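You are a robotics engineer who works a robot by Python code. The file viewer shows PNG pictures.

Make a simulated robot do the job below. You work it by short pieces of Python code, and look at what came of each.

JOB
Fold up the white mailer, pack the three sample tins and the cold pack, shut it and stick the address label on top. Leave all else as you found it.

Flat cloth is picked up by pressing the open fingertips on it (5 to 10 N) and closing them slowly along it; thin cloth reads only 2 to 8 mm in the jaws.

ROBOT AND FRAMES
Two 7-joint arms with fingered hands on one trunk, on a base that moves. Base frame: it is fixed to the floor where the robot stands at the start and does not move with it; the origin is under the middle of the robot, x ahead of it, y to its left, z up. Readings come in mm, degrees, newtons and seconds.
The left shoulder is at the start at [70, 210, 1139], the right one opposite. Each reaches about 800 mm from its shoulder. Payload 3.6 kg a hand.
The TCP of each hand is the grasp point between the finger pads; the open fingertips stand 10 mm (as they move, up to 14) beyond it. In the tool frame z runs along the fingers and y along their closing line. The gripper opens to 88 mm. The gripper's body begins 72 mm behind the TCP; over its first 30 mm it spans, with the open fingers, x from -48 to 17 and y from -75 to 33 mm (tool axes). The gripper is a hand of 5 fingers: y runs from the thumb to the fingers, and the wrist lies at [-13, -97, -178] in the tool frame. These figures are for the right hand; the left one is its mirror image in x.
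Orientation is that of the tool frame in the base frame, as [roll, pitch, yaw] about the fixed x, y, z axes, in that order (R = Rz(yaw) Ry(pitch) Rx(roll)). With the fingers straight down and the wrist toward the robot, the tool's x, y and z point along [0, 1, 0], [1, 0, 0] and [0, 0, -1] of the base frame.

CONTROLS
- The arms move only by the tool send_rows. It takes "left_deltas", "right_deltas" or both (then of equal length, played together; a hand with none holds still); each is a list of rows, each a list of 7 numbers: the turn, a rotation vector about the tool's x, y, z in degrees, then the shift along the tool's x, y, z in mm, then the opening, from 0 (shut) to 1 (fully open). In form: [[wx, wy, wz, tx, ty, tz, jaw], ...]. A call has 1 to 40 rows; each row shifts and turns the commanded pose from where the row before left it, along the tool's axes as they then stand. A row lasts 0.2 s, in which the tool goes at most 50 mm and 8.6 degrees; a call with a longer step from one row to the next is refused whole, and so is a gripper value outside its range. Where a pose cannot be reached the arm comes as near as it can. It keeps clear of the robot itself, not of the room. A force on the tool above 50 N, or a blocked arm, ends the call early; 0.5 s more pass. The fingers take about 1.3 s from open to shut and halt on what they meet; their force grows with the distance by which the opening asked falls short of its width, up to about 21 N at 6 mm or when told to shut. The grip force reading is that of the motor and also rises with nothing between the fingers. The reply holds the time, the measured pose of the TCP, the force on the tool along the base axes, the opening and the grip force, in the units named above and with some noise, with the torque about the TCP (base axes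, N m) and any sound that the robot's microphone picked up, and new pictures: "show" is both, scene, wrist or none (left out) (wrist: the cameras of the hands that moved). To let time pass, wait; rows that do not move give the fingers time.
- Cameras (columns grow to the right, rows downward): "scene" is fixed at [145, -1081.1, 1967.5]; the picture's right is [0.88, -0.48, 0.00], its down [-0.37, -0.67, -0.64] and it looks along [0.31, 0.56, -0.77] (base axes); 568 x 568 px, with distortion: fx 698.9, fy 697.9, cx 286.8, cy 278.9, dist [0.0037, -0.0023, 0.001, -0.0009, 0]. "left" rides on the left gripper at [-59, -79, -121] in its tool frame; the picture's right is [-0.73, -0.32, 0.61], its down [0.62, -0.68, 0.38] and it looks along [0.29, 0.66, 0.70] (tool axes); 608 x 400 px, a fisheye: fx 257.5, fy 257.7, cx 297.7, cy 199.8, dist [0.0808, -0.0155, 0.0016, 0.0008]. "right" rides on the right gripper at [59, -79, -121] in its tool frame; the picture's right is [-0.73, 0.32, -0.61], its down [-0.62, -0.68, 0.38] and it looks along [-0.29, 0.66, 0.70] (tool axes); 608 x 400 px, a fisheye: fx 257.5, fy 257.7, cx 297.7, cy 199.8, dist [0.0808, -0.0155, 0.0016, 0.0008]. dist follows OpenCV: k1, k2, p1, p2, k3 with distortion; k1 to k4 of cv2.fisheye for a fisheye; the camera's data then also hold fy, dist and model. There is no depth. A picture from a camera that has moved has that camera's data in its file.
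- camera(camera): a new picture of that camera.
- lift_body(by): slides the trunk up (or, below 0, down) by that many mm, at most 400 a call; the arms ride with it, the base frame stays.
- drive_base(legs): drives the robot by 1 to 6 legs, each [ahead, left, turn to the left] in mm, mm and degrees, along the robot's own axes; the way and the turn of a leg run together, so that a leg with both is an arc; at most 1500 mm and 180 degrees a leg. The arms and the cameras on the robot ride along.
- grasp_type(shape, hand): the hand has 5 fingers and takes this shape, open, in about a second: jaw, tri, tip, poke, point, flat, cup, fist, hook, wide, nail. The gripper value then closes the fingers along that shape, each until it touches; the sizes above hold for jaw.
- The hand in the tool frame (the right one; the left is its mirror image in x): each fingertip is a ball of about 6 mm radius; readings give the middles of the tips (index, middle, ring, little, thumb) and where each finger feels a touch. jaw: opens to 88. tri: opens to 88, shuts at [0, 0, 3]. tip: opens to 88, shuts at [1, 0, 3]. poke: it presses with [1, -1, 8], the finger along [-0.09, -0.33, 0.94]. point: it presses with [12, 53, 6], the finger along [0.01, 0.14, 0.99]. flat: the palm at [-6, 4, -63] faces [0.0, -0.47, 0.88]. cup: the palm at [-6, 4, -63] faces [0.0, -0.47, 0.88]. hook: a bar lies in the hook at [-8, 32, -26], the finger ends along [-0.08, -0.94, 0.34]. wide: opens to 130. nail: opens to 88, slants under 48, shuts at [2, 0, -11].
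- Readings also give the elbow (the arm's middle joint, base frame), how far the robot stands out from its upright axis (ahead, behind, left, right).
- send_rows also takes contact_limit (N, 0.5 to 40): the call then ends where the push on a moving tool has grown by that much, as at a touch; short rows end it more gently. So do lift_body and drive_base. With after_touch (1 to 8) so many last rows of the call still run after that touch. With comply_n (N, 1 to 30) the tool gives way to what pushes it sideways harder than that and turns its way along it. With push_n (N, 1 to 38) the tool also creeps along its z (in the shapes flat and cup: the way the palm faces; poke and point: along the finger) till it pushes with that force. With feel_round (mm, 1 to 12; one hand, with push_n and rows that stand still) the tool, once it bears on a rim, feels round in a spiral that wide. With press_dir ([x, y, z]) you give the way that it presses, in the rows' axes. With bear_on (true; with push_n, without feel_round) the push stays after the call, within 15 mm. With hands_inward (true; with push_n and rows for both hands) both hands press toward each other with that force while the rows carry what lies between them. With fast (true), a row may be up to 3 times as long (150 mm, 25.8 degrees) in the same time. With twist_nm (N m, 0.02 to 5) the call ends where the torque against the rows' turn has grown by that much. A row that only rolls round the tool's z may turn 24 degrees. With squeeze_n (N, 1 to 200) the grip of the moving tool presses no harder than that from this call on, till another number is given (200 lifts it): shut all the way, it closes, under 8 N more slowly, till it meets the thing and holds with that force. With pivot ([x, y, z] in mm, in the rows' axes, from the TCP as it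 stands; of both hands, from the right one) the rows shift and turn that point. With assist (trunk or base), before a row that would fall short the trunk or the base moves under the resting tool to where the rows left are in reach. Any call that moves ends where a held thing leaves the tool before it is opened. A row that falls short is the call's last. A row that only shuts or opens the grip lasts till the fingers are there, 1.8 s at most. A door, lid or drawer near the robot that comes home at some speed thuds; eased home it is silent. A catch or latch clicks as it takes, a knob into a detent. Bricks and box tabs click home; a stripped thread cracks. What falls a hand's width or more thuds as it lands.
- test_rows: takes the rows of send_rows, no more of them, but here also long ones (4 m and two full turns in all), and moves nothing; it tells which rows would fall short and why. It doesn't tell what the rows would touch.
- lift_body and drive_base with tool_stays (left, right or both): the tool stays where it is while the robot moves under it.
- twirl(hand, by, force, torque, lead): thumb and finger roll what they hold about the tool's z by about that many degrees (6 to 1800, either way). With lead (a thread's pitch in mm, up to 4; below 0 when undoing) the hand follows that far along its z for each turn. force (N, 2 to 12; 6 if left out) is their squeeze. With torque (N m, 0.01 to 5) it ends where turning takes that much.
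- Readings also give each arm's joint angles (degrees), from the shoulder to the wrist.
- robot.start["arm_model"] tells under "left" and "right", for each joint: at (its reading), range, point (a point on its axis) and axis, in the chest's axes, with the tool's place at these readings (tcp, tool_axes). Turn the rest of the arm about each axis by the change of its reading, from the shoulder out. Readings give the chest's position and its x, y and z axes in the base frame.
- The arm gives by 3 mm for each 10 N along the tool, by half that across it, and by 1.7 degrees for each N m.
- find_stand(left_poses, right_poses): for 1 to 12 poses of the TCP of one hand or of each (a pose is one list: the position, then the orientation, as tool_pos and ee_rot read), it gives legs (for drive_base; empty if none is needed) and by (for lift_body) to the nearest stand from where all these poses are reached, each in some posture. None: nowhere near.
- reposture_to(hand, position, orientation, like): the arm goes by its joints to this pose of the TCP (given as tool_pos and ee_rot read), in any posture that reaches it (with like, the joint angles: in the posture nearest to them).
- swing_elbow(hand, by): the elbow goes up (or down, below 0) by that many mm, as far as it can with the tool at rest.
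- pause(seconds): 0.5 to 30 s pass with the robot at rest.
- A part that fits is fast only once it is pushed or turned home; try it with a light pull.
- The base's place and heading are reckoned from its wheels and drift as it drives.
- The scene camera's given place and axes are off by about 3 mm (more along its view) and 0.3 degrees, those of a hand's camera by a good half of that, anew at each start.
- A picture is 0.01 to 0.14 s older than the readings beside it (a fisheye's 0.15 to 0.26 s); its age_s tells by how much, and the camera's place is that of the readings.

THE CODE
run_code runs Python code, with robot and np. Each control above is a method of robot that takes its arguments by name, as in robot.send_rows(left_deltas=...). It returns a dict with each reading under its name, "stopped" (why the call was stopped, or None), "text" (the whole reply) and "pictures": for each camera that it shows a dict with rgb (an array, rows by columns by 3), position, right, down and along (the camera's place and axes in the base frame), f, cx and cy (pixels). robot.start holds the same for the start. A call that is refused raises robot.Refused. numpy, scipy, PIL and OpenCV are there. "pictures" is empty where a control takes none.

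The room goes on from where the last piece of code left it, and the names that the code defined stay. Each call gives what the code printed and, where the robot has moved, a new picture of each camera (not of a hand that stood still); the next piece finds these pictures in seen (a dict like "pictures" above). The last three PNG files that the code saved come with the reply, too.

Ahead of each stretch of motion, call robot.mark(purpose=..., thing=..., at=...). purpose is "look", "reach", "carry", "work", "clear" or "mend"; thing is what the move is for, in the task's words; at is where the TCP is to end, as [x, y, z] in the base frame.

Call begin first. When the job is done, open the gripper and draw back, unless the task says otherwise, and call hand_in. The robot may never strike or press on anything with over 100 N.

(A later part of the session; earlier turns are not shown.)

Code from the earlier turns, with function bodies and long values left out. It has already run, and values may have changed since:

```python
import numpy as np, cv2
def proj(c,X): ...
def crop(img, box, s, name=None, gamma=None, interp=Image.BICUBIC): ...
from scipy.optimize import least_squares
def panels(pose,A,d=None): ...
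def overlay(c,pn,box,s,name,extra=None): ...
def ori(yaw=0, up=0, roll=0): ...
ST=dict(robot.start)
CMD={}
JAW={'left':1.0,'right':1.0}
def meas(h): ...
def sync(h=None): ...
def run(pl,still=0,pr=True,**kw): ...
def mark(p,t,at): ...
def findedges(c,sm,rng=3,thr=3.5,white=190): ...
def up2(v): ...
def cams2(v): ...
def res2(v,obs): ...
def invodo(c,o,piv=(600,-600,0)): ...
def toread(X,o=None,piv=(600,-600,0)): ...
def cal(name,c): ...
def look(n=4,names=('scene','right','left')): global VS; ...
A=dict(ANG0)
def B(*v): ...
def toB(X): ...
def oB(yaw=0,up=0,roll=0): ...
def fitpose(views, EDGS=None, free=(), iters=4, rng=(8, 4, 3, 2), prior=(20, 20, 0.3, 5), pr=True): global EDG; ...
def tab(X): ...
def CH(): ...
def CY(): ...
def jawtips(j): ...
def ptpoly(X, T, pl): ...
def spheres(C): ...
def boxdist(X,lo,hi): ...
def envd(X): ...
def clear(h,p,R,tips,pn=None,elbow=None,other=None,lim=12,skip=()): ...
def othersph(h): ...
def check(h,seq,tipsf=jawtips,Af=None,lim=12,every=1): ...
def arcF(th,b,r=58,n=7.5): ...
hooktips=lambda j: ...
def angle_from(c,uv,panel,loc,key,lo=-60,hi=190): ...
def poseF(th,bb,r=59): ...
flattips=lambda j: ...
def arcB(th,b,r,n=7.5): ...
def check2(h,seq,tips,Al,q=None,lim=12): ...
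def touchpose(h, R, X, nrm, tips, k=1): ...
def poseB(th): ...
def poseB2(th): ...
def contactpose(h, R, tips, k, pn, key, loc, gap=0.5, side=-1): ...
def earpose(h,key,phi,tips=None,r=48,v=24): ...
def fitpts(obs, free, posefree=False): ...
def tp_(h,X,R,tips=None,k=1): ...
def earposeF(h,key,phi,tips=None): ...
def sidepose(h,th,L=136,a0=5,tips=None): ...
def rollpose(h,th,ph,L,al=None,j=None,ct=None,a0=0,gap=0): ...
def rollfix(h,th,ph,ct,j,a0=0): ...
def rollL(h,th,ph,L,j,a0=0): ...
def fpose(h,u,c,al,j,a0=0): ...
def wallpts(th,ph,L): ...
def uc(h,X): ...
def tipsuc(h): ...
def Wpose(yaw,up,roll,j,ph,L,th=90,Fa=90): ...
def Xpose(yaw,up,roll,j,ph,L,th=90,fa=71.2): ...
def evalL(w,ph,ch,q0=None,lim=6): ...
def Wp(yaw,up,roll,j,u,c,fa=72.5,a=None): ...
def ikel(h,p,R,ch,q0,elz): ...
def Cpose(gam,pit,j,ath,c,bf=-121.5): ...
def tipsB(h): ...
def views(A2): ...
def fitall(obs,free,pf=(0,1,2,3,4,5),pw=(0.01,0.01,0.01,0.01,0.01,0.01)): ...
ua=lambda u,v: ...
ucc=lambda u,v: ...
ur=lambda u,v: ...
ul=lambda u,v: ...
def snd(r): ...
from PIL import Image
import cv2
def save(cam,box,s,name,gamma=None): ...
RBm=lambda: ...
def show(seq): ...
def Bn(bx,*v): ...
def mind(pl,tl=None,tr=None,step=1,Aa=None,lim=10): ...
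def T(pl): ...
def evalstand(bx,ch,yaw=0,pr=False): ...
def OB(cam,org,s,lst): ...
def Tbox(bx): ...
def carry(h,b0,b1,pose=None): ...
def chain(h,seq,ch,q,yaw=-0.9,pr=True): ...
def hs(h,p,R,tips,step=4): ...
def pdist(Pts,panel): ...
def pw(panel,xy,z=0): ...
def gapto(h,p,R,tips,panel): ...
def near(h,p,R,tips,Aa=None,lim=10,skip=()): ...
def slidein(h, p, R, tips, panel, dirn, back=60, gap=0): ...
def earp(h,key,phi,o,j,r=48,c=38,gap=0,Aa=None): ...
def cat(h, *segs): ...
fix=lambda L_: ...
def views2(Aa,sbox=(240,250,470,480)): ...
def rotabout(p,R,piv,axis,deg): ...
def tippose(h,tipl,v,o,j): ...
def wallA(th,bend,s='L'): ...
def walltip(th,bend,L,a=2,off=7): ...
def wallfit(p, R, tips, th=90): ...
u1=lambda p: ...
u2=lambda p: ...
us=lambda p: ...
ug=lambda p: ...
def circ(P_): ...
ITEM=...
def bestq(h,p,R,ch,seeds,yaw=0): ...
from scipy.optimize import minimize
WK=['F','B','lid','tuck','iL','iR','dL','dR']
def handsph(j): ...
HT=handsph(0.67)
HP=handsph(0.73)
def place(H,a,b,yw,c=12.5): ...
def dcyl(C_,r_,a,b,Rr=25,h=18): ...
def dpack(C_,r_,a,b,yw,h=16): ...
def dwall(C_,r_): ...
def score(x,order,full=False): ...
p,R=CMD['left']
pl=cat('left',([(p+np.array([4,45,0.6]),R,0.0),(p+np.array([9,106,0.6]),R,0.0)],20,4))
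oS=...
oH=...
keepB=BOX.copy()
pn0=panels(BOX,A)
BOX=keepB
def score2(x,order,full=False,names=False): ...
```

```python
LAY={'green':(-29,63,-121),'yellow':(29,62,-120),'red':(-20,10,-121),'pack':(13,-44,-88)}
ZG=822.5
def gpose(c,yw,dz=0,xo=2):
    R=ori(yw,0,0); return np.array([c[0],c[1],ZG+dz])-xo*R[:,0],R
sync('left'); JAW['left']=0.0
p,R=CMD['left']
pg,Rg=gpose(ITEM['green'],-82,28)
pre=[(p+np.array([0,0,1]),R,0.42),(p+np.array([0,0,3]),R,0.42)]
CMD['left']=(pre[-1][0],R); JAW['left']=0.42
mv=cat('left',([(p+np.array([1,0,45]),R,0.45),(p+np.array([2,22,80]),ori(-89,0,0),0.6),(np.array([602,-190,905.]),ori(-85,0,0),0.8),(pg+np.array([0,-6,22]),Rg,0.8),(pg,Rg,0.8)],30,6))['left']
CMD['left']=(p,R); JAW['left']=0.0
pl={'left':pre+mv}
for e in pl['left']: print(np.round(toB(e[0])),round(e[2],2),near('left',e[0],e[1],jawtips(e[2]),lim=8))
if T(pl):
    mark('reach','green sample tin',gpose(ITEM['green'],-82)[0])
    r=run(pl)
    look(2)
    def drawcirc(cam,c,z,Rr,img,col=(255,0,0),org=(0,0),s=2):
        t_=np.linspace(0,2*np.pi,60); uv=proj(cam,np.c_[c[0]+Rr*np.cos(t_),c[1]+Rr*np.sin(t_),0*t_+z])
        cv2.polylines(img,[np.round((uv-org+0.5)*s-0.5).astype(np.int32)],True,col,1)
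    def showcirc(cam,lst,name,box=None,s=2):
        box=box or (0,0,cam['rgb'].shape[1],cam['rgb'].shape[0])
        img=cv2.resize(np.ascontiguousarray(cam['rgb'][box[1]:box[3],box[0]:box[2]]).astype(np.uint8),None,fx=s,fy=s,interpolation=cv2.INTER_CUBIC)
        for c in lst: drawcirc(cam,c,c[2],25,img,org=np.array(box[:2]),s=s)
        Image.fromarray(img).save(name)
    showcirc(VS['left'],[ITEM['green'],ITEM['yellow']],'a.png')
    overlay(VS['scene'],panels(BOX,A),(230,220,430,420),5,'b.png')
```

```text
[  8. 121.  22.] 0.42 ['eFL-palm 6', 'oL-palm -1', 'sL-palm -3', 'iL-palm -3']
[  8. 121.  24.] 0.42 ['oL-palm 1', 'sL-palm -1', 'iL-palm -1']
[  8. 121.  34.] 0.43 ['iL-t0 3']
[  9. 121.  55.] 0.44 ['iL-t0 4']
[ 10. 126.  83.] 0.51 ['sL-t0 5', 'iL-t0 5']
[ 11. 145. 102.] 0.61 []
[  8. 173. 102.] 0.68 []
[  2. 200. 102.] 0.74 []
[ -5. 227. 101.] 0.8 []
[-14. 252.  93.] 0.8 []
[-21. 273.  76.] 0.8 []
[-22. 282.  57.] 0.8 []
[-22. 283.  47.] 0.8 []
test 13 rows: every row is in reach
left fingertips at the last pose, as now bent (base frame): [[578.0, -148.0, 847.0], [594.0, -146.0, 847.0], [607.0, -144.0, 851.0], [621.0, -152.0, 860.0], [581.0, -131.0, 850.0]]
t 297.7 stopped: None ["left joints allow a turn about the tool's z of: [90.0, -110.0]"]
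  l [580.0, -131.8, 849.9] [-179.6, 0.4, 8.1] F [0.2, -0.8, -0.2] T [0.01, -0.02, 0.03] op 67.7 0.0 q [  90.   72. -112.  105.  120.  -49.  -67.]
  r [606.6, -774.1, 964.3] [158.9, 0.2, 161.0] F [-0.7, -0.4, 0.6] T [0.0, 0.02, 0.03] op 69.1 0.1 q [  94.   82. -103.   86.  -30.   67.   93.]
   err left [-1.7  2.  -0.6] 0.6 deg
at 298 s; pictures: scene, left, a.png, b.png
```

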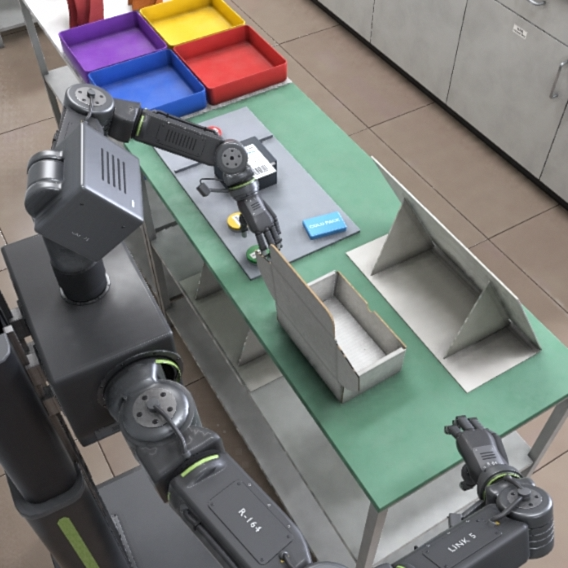

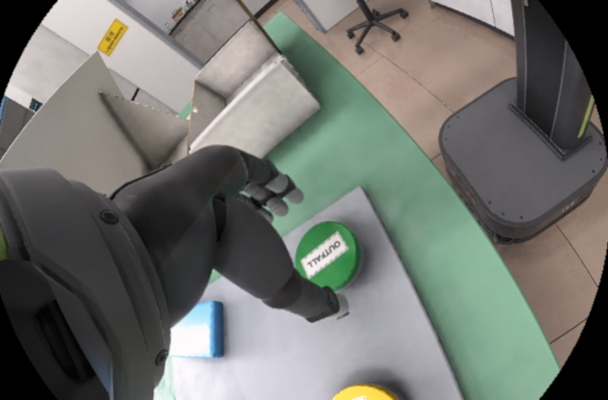

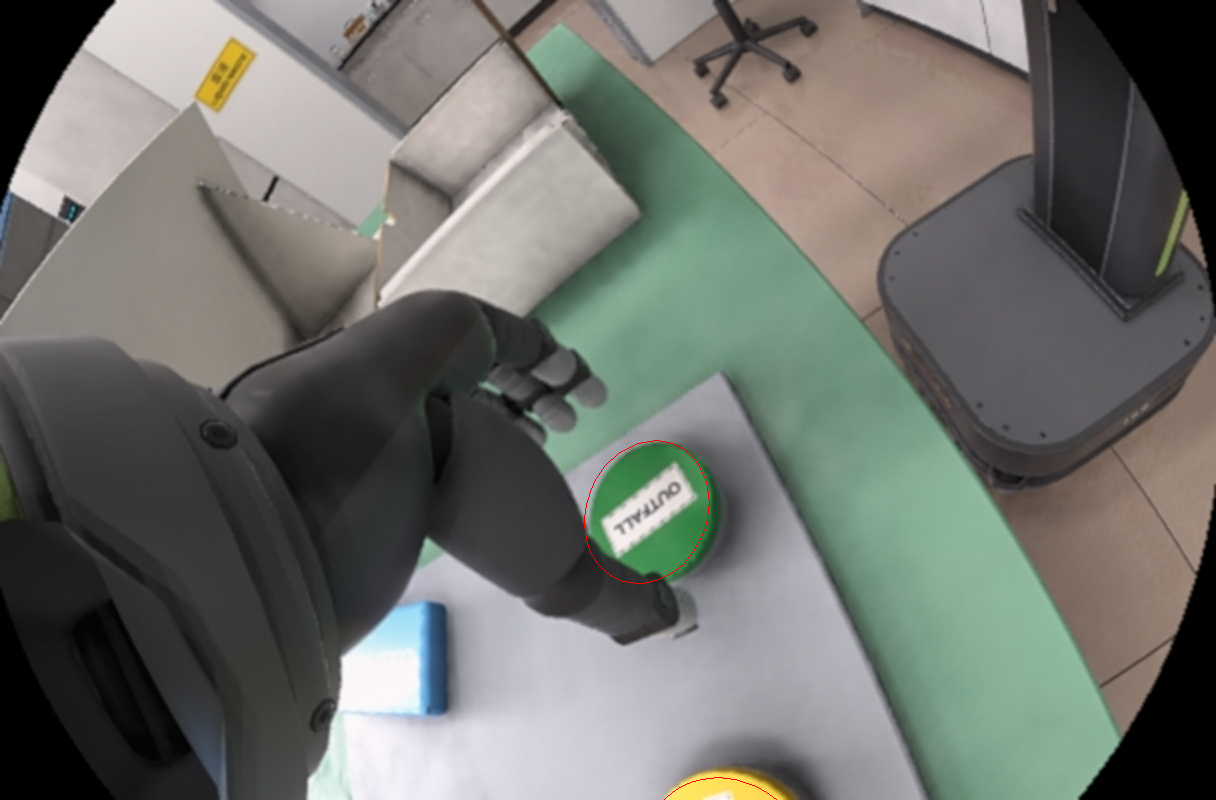

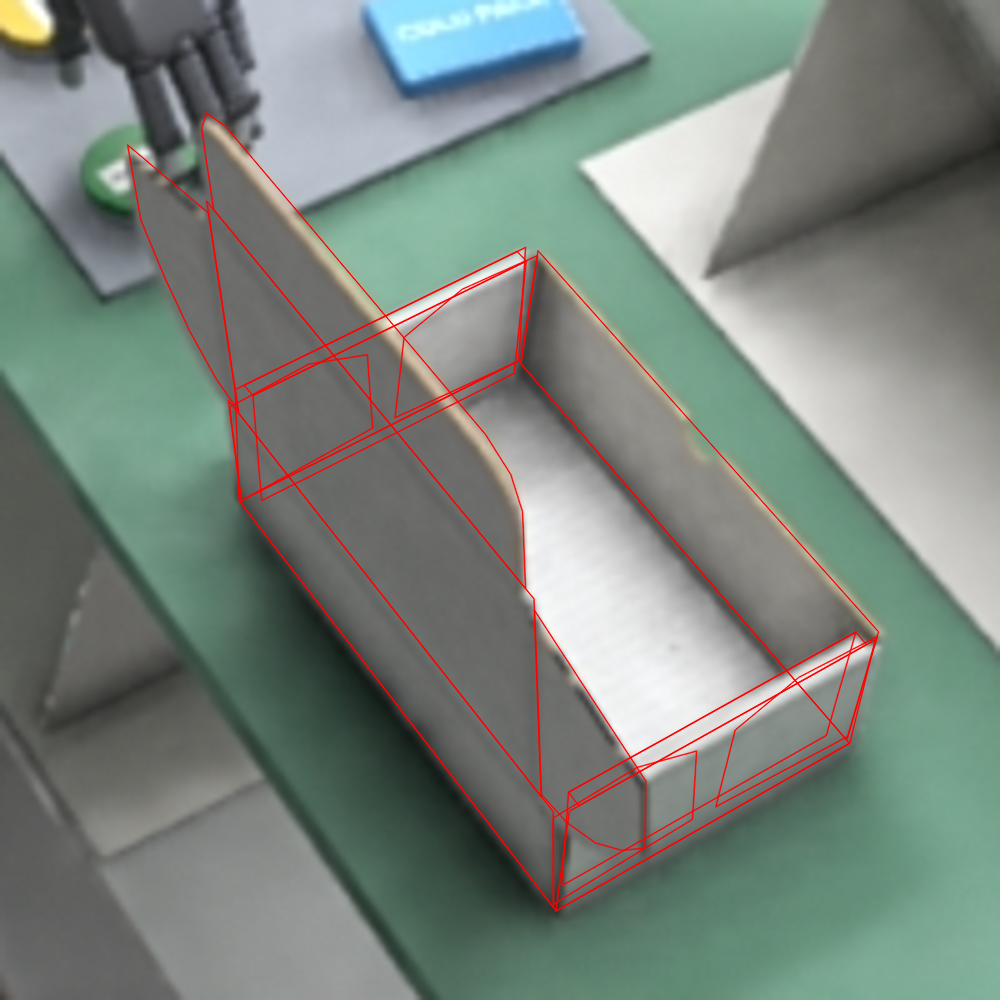

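```python
LP1=VS['left']
ITEM['yellow']=np.array([591.0,-24.5,826])
def grasp(c,yw,name,jo=0.8,sq=8,xo=2,z=None):
    sync('left'); JAW['left']=jo
    pg,Rg=gpose(c,yw,xo=xo)
    if z is not None: pg[2]=z
    pl=cat('left',([(pg,Rg,jo)],12,4)); pl['left']+=[(pg,Rg,0.0)]
    mark('reach',name,pg)
    r=run(pl,still=2,squeeze_n=sq)
    t=np.array(ST['left_fingertips']); print(t.tolist())
    return r
def tincentre():
    t=np.array(ST['left_fingertips'])[[0,1,4]]
    s=least_squares(lambda c:np.linalg.norm(t[:,:2]-c,axis=1)-30.5,[2,0]); return s.x,s.fun
r=grasp(ITEM['green'],-82,'green sample tin'); print(tincentre())
```

```text
t 300.5 stopped: None ['left_mean force: [-0.3, 0.3, 0.28]', 'left_touch: [[-3.6, 24.2, 3.0], [8.3, 25.2, 3.4], [19.6, 20.0, 0.5], -, [1.4, -24.2, 1.5]]', 'right_mean force: [-0.04, -0.26, 0.1]', "left joints allow a turn about the tool's z of: [130.0, -30.0]"]
  l [582.1, -134.6, 822.4] [179.7, 0.0, 8.1] F [0.4, -0.2, -0.2] T [-0.01, -0.01, 0.03] op 44.2 7.8 q [  86.   70. -111.  102.  121.  -45.  -70.]
  r [606.8, -774.2, 964.2] [158.9, 0.2, 161.0] F [0.1, 0.7, -0.1] T [0.03, 0.04, 0.03] op 69.1 0.0 q [  94.   82. -103.   86.  -30.   67.   93.]
   err left [ 0.4 -0.8 -0.1] 0.3 deg
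[[-5.8, 28.0, 3.0], [8.3, 29.7, 3.2], [22.7, 24.3, -0.5], [36.6, 23.6, -9.8], [-0.1, -29.5, 2.2]]
(array([ 6.3, -0.2]), array([ 0.1, -0.6, -0.5]))
at 301 s; pictures: scene, left
```

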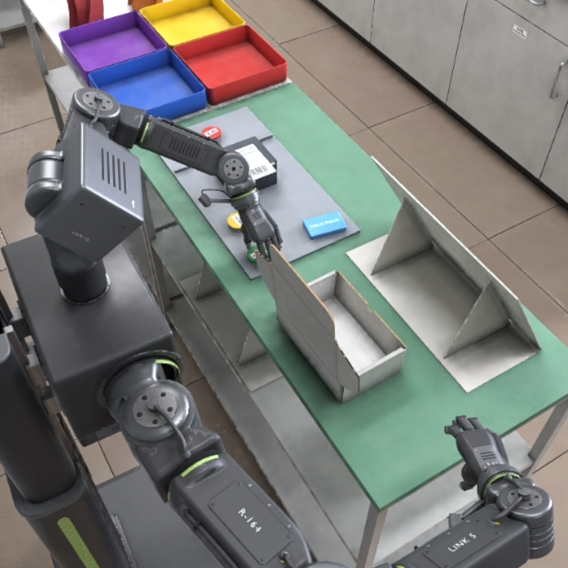

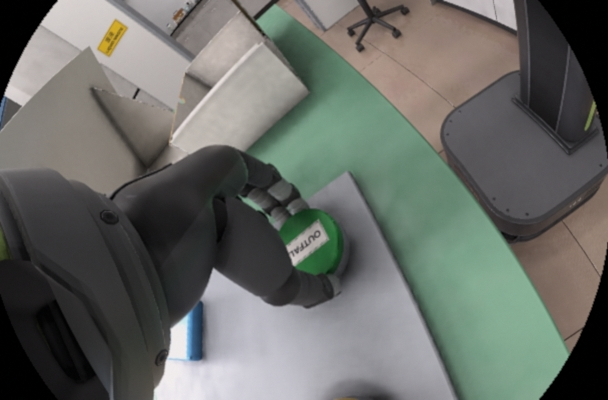

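```python
def tincentre():
    t=np.array([x for x in ST['left_touch'] if isinstance(x,(list,tuple)) and len(x)==3],float)
    s=least_squares(lambda c:np.r_[np.linalg.norm(t[:,:2]-c,axis=1)-24.7,0.1*(c[0]-3)],[2,0]); return s.x
print(ST['left_touch'])
try: TC=tincentre()
except Exception as e: print(e); TC=np.array([4.5,0.3])
print(TC)
def ppose(k,c,tc,w=0.5):
    a,b,yw=LAY[k]; R=oB(yw,0,0)
    return B(a,b,c)-w*(R[:,:2]@tc),R
def carry_to(k,tc,name,via,v=36):
    sync('left'); JAW['left']=0.0
    p,R=CMD['left']; pe,Re=ppose(k,90,tc)
    wp=[(p+np.array([0,0,30]),R,0.0)]+via+[(pe,Re,0.0)]
    pl=cat('left',(wp,v,6.5))
    for e in pl['left']:
        o=near('left',e[0],e[1],jawtips(0.56),lim=10)
        print(np.round(toB(e[0])),o)
    return pl
pl=carry_to('green',TC,'green sample tin',[(np.array([592,-165,898.]),ori(-90,0,0),0.0),(B(-8,165,106),oB(-107,0,0),0.0),(B(-24,85,102),oB(-119,0,0),0.0)])
if T(pl):
    mark('carry','green sample tin',ppose('green',14,TC)[0])
    r=run(pl,still=3)
    look(2)
    pn=panels(BOX,A); overlay(VS['left'],pn,(0,0,608,400),2,'a.png'); overlay(VS['scene'],pn,(230,220,430,420),5,'b.png')
```

```text
[[-3.6, 24.2, 3.0], [8.3, 25.2, 3.4], [19.6, 20.0, 0.5], None, [1.4, -24.2, 1.5]]
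[4.1 0.7]
[-21. 283.  31.] []
[-21. 282.  57.] []
[-16. 264.  86.] []
[-11. 234.  99.] []
[ -8. 200. 104.] []
[ -8. 165. 106.] []
[-13. 131. 105.] []
[-21.  98. 103.] []
[-27.  74.  97.] []
[-31.  64.  90.] []
test 10 rows: every row is in reach
left fingertips at the last pose, as now bent (base frame): [[569.0, -374.0, 890.0], [581.0, -382.0, 890.0], [595.0, -384.0, 893.0], [607.0, -390.0, 903.0], [600.0, -326.0, 891.0]]
t 303.9 stopped: None ['left_mean force: [0.01, -0.17, -0.65]', 'left_touch: [[-4.0, 24.5, 4.5], [9.0, 25.1, 3.1], [20.3, 18.8, -0.2], -, [1.1, -24.3, 2.0]]', 'right_mean force: [-0.06, -0.14, 0.05]', "left joints allow a turn about the tool's z of: [70.0, -40.0]"]
  l [584.8, -352.7, 894.3] [-179.5, 0.0, -27.5] F [0.0, -0.5, -0.3] T [0.0, 0.0, 0.0] op 43.8 8.0 q [  92.   36. -104.   98.  124.  -59.  -69.]
  r [607.3, -775.8, 962.7] [158.9, 0.1, 161.0] F [0.4, 0.5, 0.1] T [-0.02, -0.03, 0.02] op 69.1 0.0 q [  93.   82. -102.   86.  -30.   67.   94.]
   err left [-0.8  0.4  0.8] 0.5 deg
at 304 s; pictures: scene, left, a.png, b.png
```

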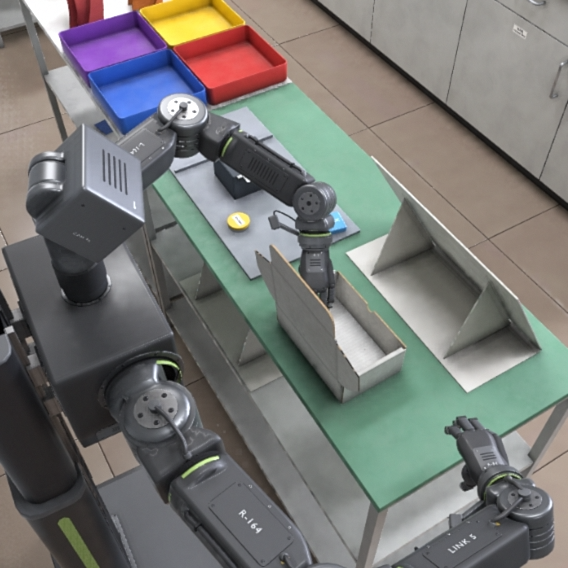

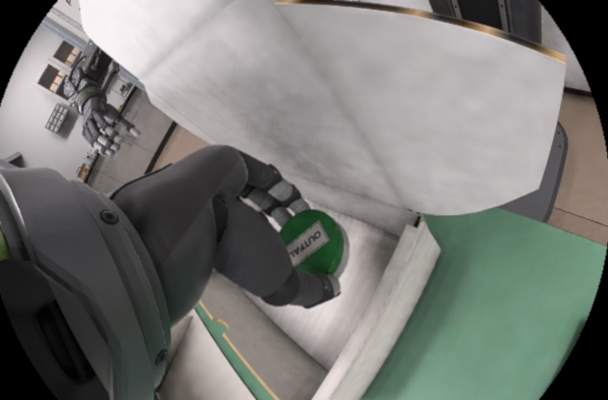

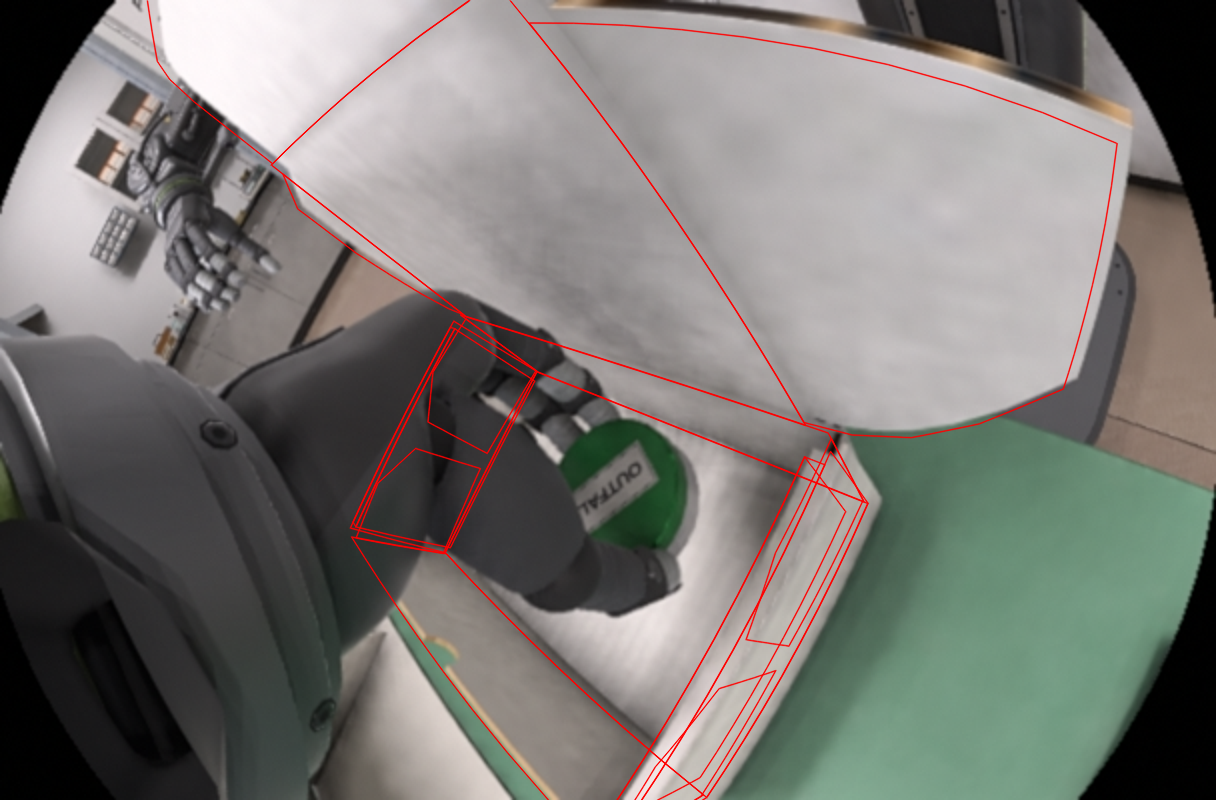

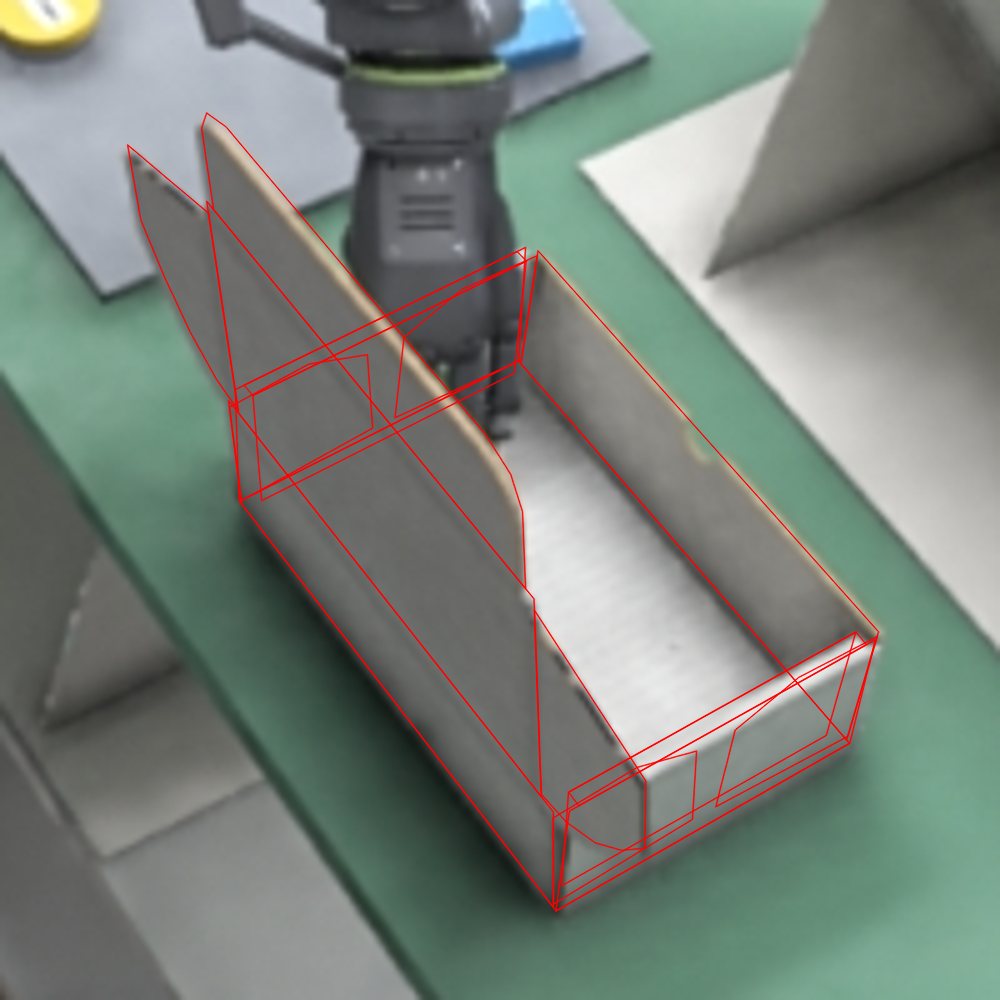

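```python
BOX=np.array([619.2,-413.2,803.5,3.4])
def setdown(k,tc,name,zc=13.6,jrel=0.66,w=0.5):
    sync('left'); JAW['left']=0.0
    pe,Re=ppose(k,zc,tc,w)
    pl=cat('left',([(pe+np.array([0,0,45]),Re,0.0),(pe+np.array([0,0,8]),Re,0.0)],20,5),([(pe,Re,0.0)],4,5))
    print(near('left',pe,Re,jawtips(jrel),lim=9))
    mark('carry',name,pe)
    r=run(pl,still=1)
    mark('clear',name,pe)
    p,R=CMD['left']
    r=run({'left':[(p,R,jrel)]})
    print(snd(r)); return r
r=setdown('green',TC,'green sample tin')
look(2)
pn=panels(BOX,A); overlay(VS['left'],pn,(0,0,608,400),2,'a.png'); overlay(VS['right'],pn,(150,30,310,200),6,'b.png')
```

```text
['base-t4 3', 'B-f0 6', 'eBL-th 8', 'iL-th 4', 'table-t4 6']
t 305.5 stopped: None ['left_touch: [[-3.4, 23.6, 3.5], [8.8, 25.8, 2.5], [19.6, 18.5, 0.2], -, [1.1, -24.9, 1.7]]', "left joints allow a turn about the tool's z of: [110.0, -30.0]"]
  l [587.9, -349.6, 817.2] [180.0, 0.1, -28.0] F [-0.5, 0.7, 2.5] T [-0.05, 0.02, -0.02] op 43.8 8.5 q [  82.   33. -106.   91.  121.  -54.  -76.]
  r [607.2, -775.8, 962.9] [158.9, 0.2, 161.0] F [0.1, -0.1, -0.2] T [-0.01, 0.01, 0.01] op 69.1 0.2 q [  93.   82. -102.   86.  -30.   67.   94.]
   err left [3.1 1.2 0.1] 0.4 deg
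t 307.0 stopped: None ['left_mean force: [0.03, 0.19, 0.96]', 'right_mean force: [-0.02, -0.02, -0.14]', "left joints allow a turn about the tool's z of: [110.0, -30.0]"]
  l [587.1, -350.1, 816.8] [-179.9, 0.1, -28.0] F [-0.5, -1.3, 0.3] T [0.04, -0.01, -0.02] op 58.6 0.0 q [  82.   33. -106.   91.  121.  -54.  -76.]
  r [607.3, -775.9, 962.8] [158.8, 0.1, 161.0] F [-0.2, 0.7, 0.1] T [0.01, 0.0, 0.01] op 69.1 0.2 q [  93.   82. -102.   86.  -30.   67.   94.]
   err left [ 2.3  0.7 -0.3] 0.4 deg
[]
None
at 307 s; pictures: scene, left, a.png, b.png
```

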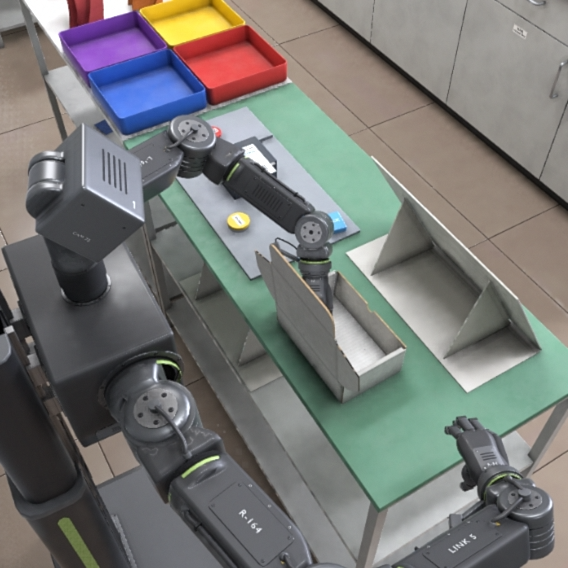

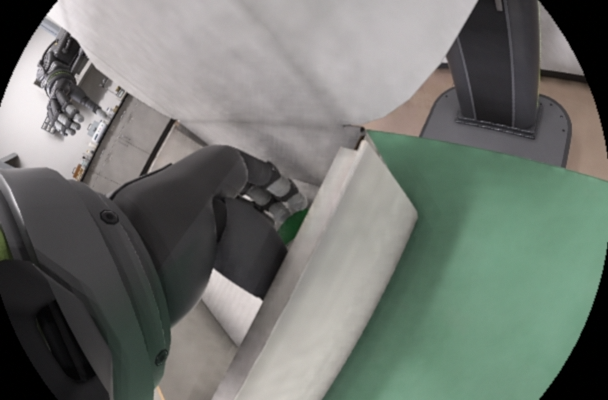

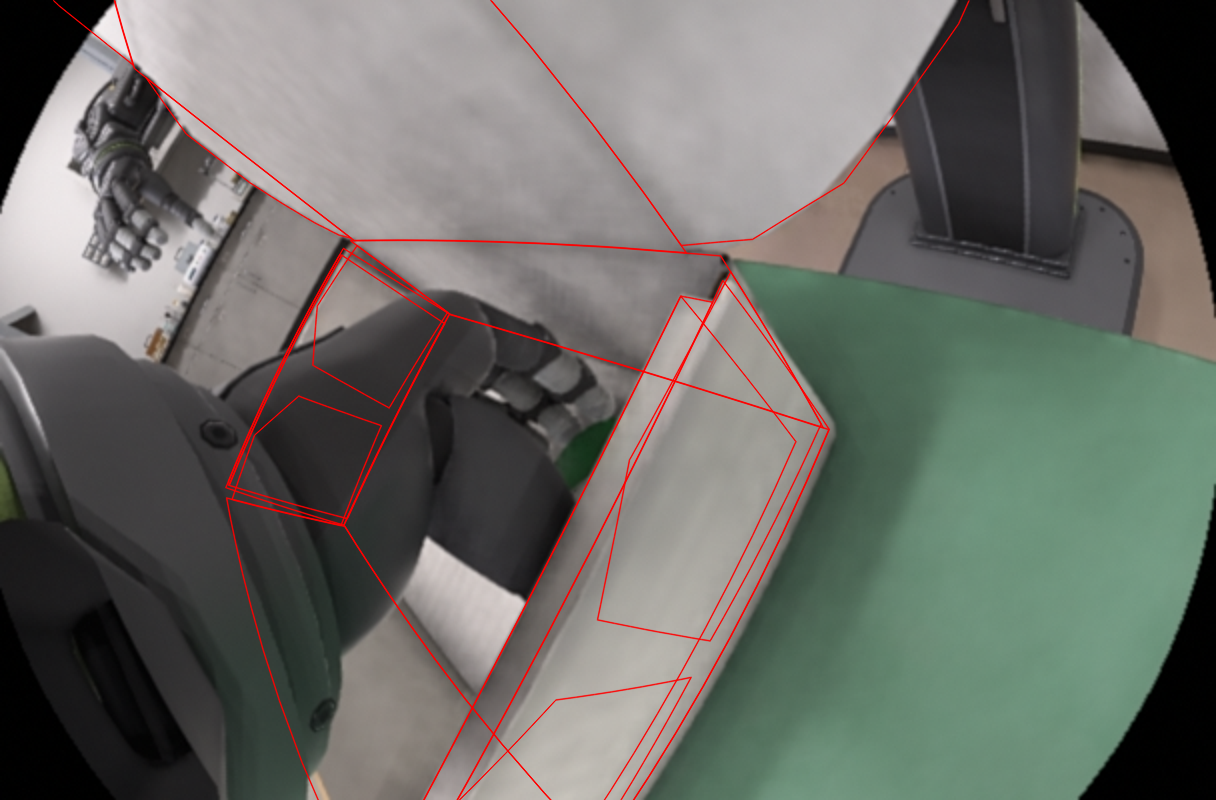

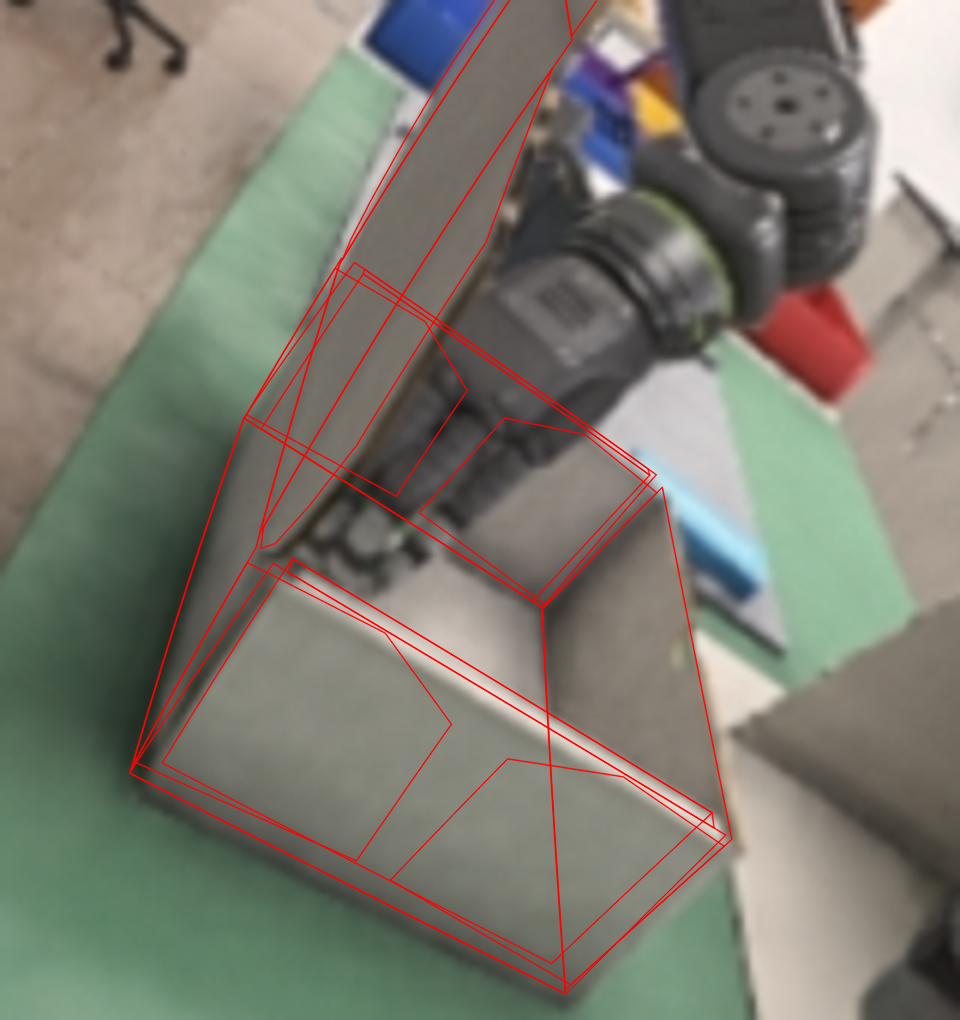

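```python
p,R=meas('left'); PL={'green':toB(p+R[:,:2]@TC)[:2]}; print(PL)
def leave_to(pg,Rg,via,name,target,jrel=0.66,jo=0.8,v=36):
    sync('left'); JAW['left']=jrel
    p,R=CMD['left']
    wp=[(p+np.array([0,0,35]),R,jrel),(p+np.array([0,0,72]),R,jrel)]+via+[(pg+np.array([0,-5,22]),Rg,jo),(pg,Rg,jo)]
    pl=cat('left',(wp,v,6.5))
    for e in pl['left']: print(np.round(toB(e[0])),near('left',e[0],e[1],jawtips(e[2]),lim=6))
    return pl
pg,Rg=gpose(ITEM['yellow'],-62,28,xo=3)
pl=leave_to(pg,Rg,[(B(-16,115,106),oB(-114,0,0),0.72),(B(-8,220,108),oB(-92,0,0),0.8),(np.array([588,-90,900.]),ori(-70,0,0),0.8)],'yellow sample tin',None)
if T(pl):
    mark('reach','yellow sample tin',gpose(ITEM['yellow'],-62)[0])
    r=run(pl)
    look(3)
    showcirc(VS['left'],[ITEM['yellow']],'a.png')
    crop(VS['scene']['rgb'],(180,110,380,330),5,'b.png')
```

```text
{'green': array([-25.1,  62.2])}
[-28.  65.  25.] ['sL-th 6', 'iL-th 4']
[-28.  65.  51.] ['iL-t4 5']
[-28.  65.  85.] []
[-21.  90. 101.] []
[-15. 122. 106.] []
[-13. 151. 107.] []
[-11. 180. 108.] []
[ -9. 210. 108.] []
[ -8. 242. 107.] []
[-10. 276. 104.] []
[-12. 309.  99.] []
[-11. 342.  92.] []
[ -9. 373.  79.] []
[ -8. 387.  59.] []
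[ -8. 388.  47.] []
test 15 rows: every row is in reach
left fingertips at the last pose, as now bent (base frame): [[599.0, -59.0, 844.0], [612.0, -52.0, 845.0], [624.0, -47.0, 847.0], [636.0, -42.0, 859.0], [569.0, 6.0, 845.0]]
t 311.3 stopped: None ["left joints allow a turn about the tool's z of: [70.0, -30.0]"]
  l [584.6, -27.6, 845.9] [-180.0, 0.1, 28.1] F [0.3, 0.5, -0.1] T [0.02, 0.03, 0.02] op 71.2 0.0 q [  86.   83. -107.   98.  122.  -47.  -65.]
  r [606.3, -773.6, 964.7] [158.9, 0.2, 161.0] F [-0.2, 0.0, -0.4] T [-0.01, 0.04, 0.01] op 69.1 0.1 q [  94.   82. -103.   86.  -30.   67.   93.]
   err left [-3.8 -1.7 -4.6] 0.1 deg
at 311 s; pictures: scene, left, a.png, b.png
```

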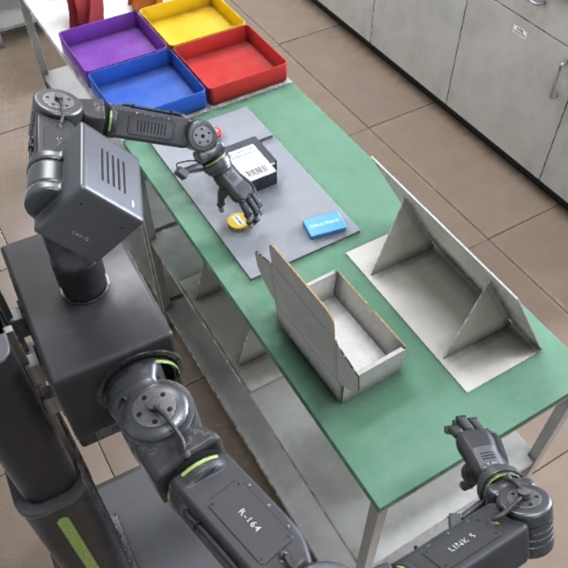

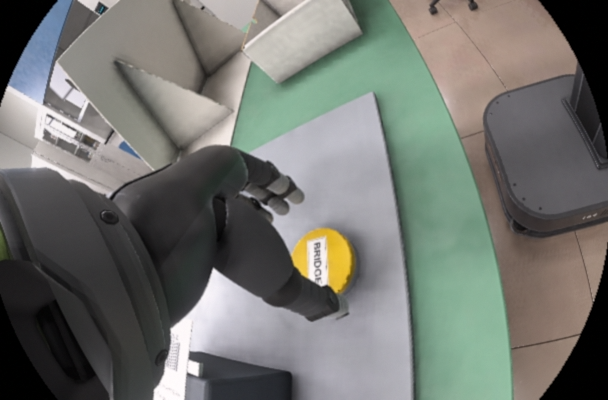

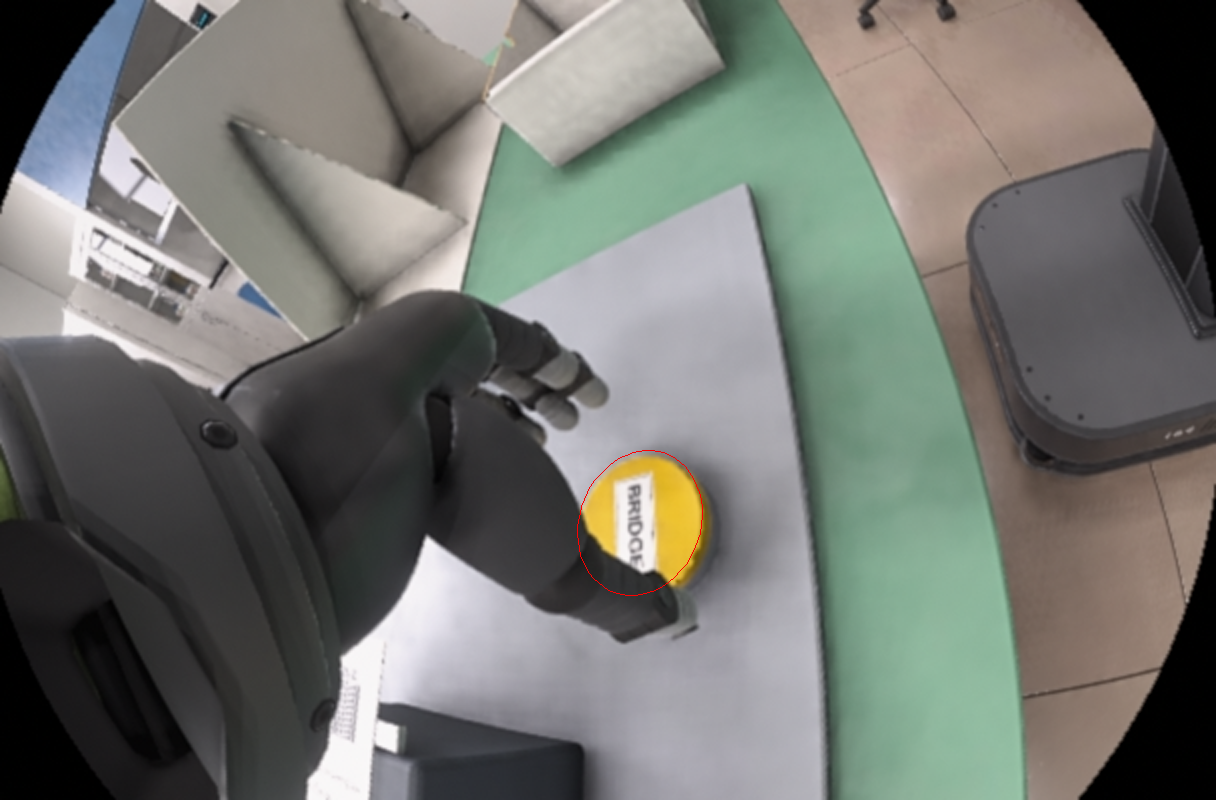

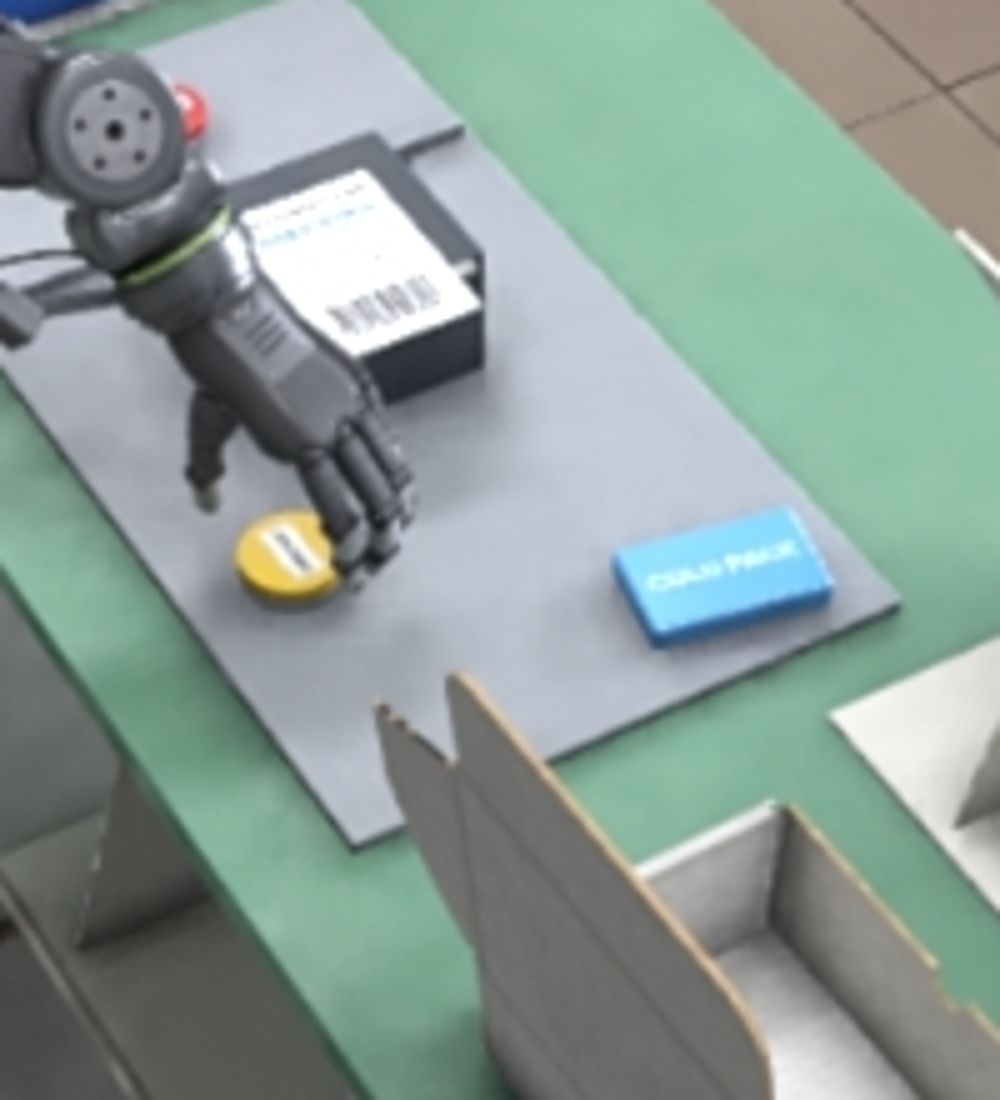

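```python
LY1=VS['left']; SY1=VS['scene']
ITEM['yellow']=np.array([590.3,-23.0,826])
r=grasp(ITEM['yellow'],-62,'yellow sample tin',xo=3,z=823); TC=tincentre(); print(TC,ST['left_touch'])
zg_y=meas('left')[0][2]
LAY['yellow']=(30,61,-121)
_pp=ppose
def carry_to(k,tc,name,via,v=36,w=1.0,c=92):
    sync('left'); JAW['left']=0.0
    p,R=CMD['left']; pe,Re=ppose(k,c,tc,w)
    wp=[(p+np.array([0,0,30]),R,0.0)]+via+[(pe,Re,0.0)]
    pl=cat('left',(wp,v,6.5))
    for e in pl['left']:
        o=near('left',e[0],e[1],jawtips(0.56),lim=10)
        if o: print(np.round(toB(e[0])),o)
    return pl
pl=carry_to('yellow',TC,'yellow sample tin',[(np.array([598,-62,895.]),ori(-69,0,0),0.0),(B(5,240,108),oB(-92,0,0),0.0),(B(20,110,107),oB(-116,0,0),0.0)])
if sum(x is not None for x in ST['left_touch'])>=3 and T(pl):
    mark('carry','yellow sample tin',ppose('yellow',14,TC,1)[0])
    r=run(pl,still=2)
    look(2)
    pn=panels(BOX,A); overlay(VS['left'],pn,(0,0,608,400),2,'a.png')
    showcirc(VS['left'],[B(*PL['green'],18)],'b.png')
```

```text
t 314.1 stopped: None ['left_mean force: [0.02, -0.13, -0.07]', 'left_touch: [[-3.7, 19.9, 3.2], -, -, -, [0.4, -28.2, 2.7]]', 'right_mean force: [-0.23, 0.07, 0.02]', "left joints allow a turn about the tool's z of: [80.0, -30.0]"]
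  l [588.1, -24.6, 825.6] [-180.0, 0.1, 28.1] F [0.7, -0.1, -0.6] T [0.03, 0.01, 0.01] op 46.0 6.1 q [  86.   81. -111.   95.  126.  -44.  -70.]
  r [606.2, -773.7, 964.7] [158.9, 0.2, 161.0] F [-0.1, 0.3, 0.4] T [-0.01, 0.02, 0.01] op 69.1 0.0 q [  93.   82. -103.   86.  -30.   66.   93.]
   err left [ 0.4 -0.2  2.6] 0.1 deg
[[-4.2, 23.6, 4.2], [10.2, 29.1, 4.0], [22.9, 23.0, 0.4], [35.8, 19.0, -9.9], [0.9, -33.8, 3.0]]
[ 3.5 -3.7] [[-3.7, 19.9, 3.2], None, None, None, [0.4, -28.2, 2.7]]
at 314 s; pictures: scene, left
```

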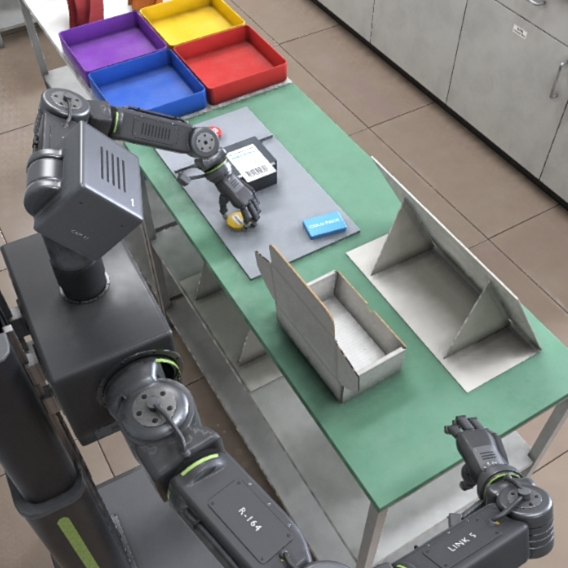

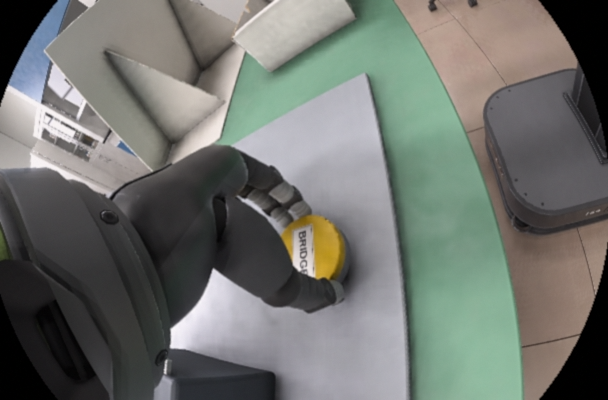

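```python
sync('left'); JAW['left']=0.0
p,R=CMD['left']
mark('carry','yellow sample tin',ppose('yellow',14,TC,1)[0])
r=run({'left':[(p+np.array([0,0,d]),R,0.0) for d in (0,0.5,3,8,14,18)]},squeeze_n=11)
print(ST['left_fingertips'],ST['left_touch'])
look(2); crop(VS['left']['rgb'],(220,150,400,330),5,'a.png')
```

```text
t 316.1 stopped: None ['left_touch: [[-4.5, 20.7, 3.7], [8.5, 22.4, 3.2], [20.6, 17.6, 0.5], -, [-0.6, -26.6, 3.2]]', "left joints allow a turn about the tool's z of: [70.0, -30.0]"]
  l [587.5, -23.2, 845.0] [-180.0, 0.1, 28.1] F [0.2, -0.2, -1.0] T [0.01, 0.01, 0.04] op 40.9 11.1 q [  88.   82. -110.   96.  124.  -47.  -67.]
  r [606.3, -773.6, 964.7] [158.9, 0.2, 161.0] F [0.1, 0.0, -0.5] T [-0.02, 0.02, 0.0] op 69.1 0.1 q [  93.   82. -103.   86.  -30.   66.   93.]
   err left [-0.6  1.4  1.4] 0.0 deg
[[-5.6, 24.3, 3.0], [9.3, 26.8, 3.7], [23.1, 21.2, 0.1], [35.9, 21.2, -10.8], [-1.0, -31.3, 3.2]] [[-4.5, 20.7, 3.7], [8.5, 22.4, 3.2], [20.6, 17.6, 0.5], None, [-0.6, -26.6, 3.2]]
at 316 s; pictures: scene, left, a.png
```

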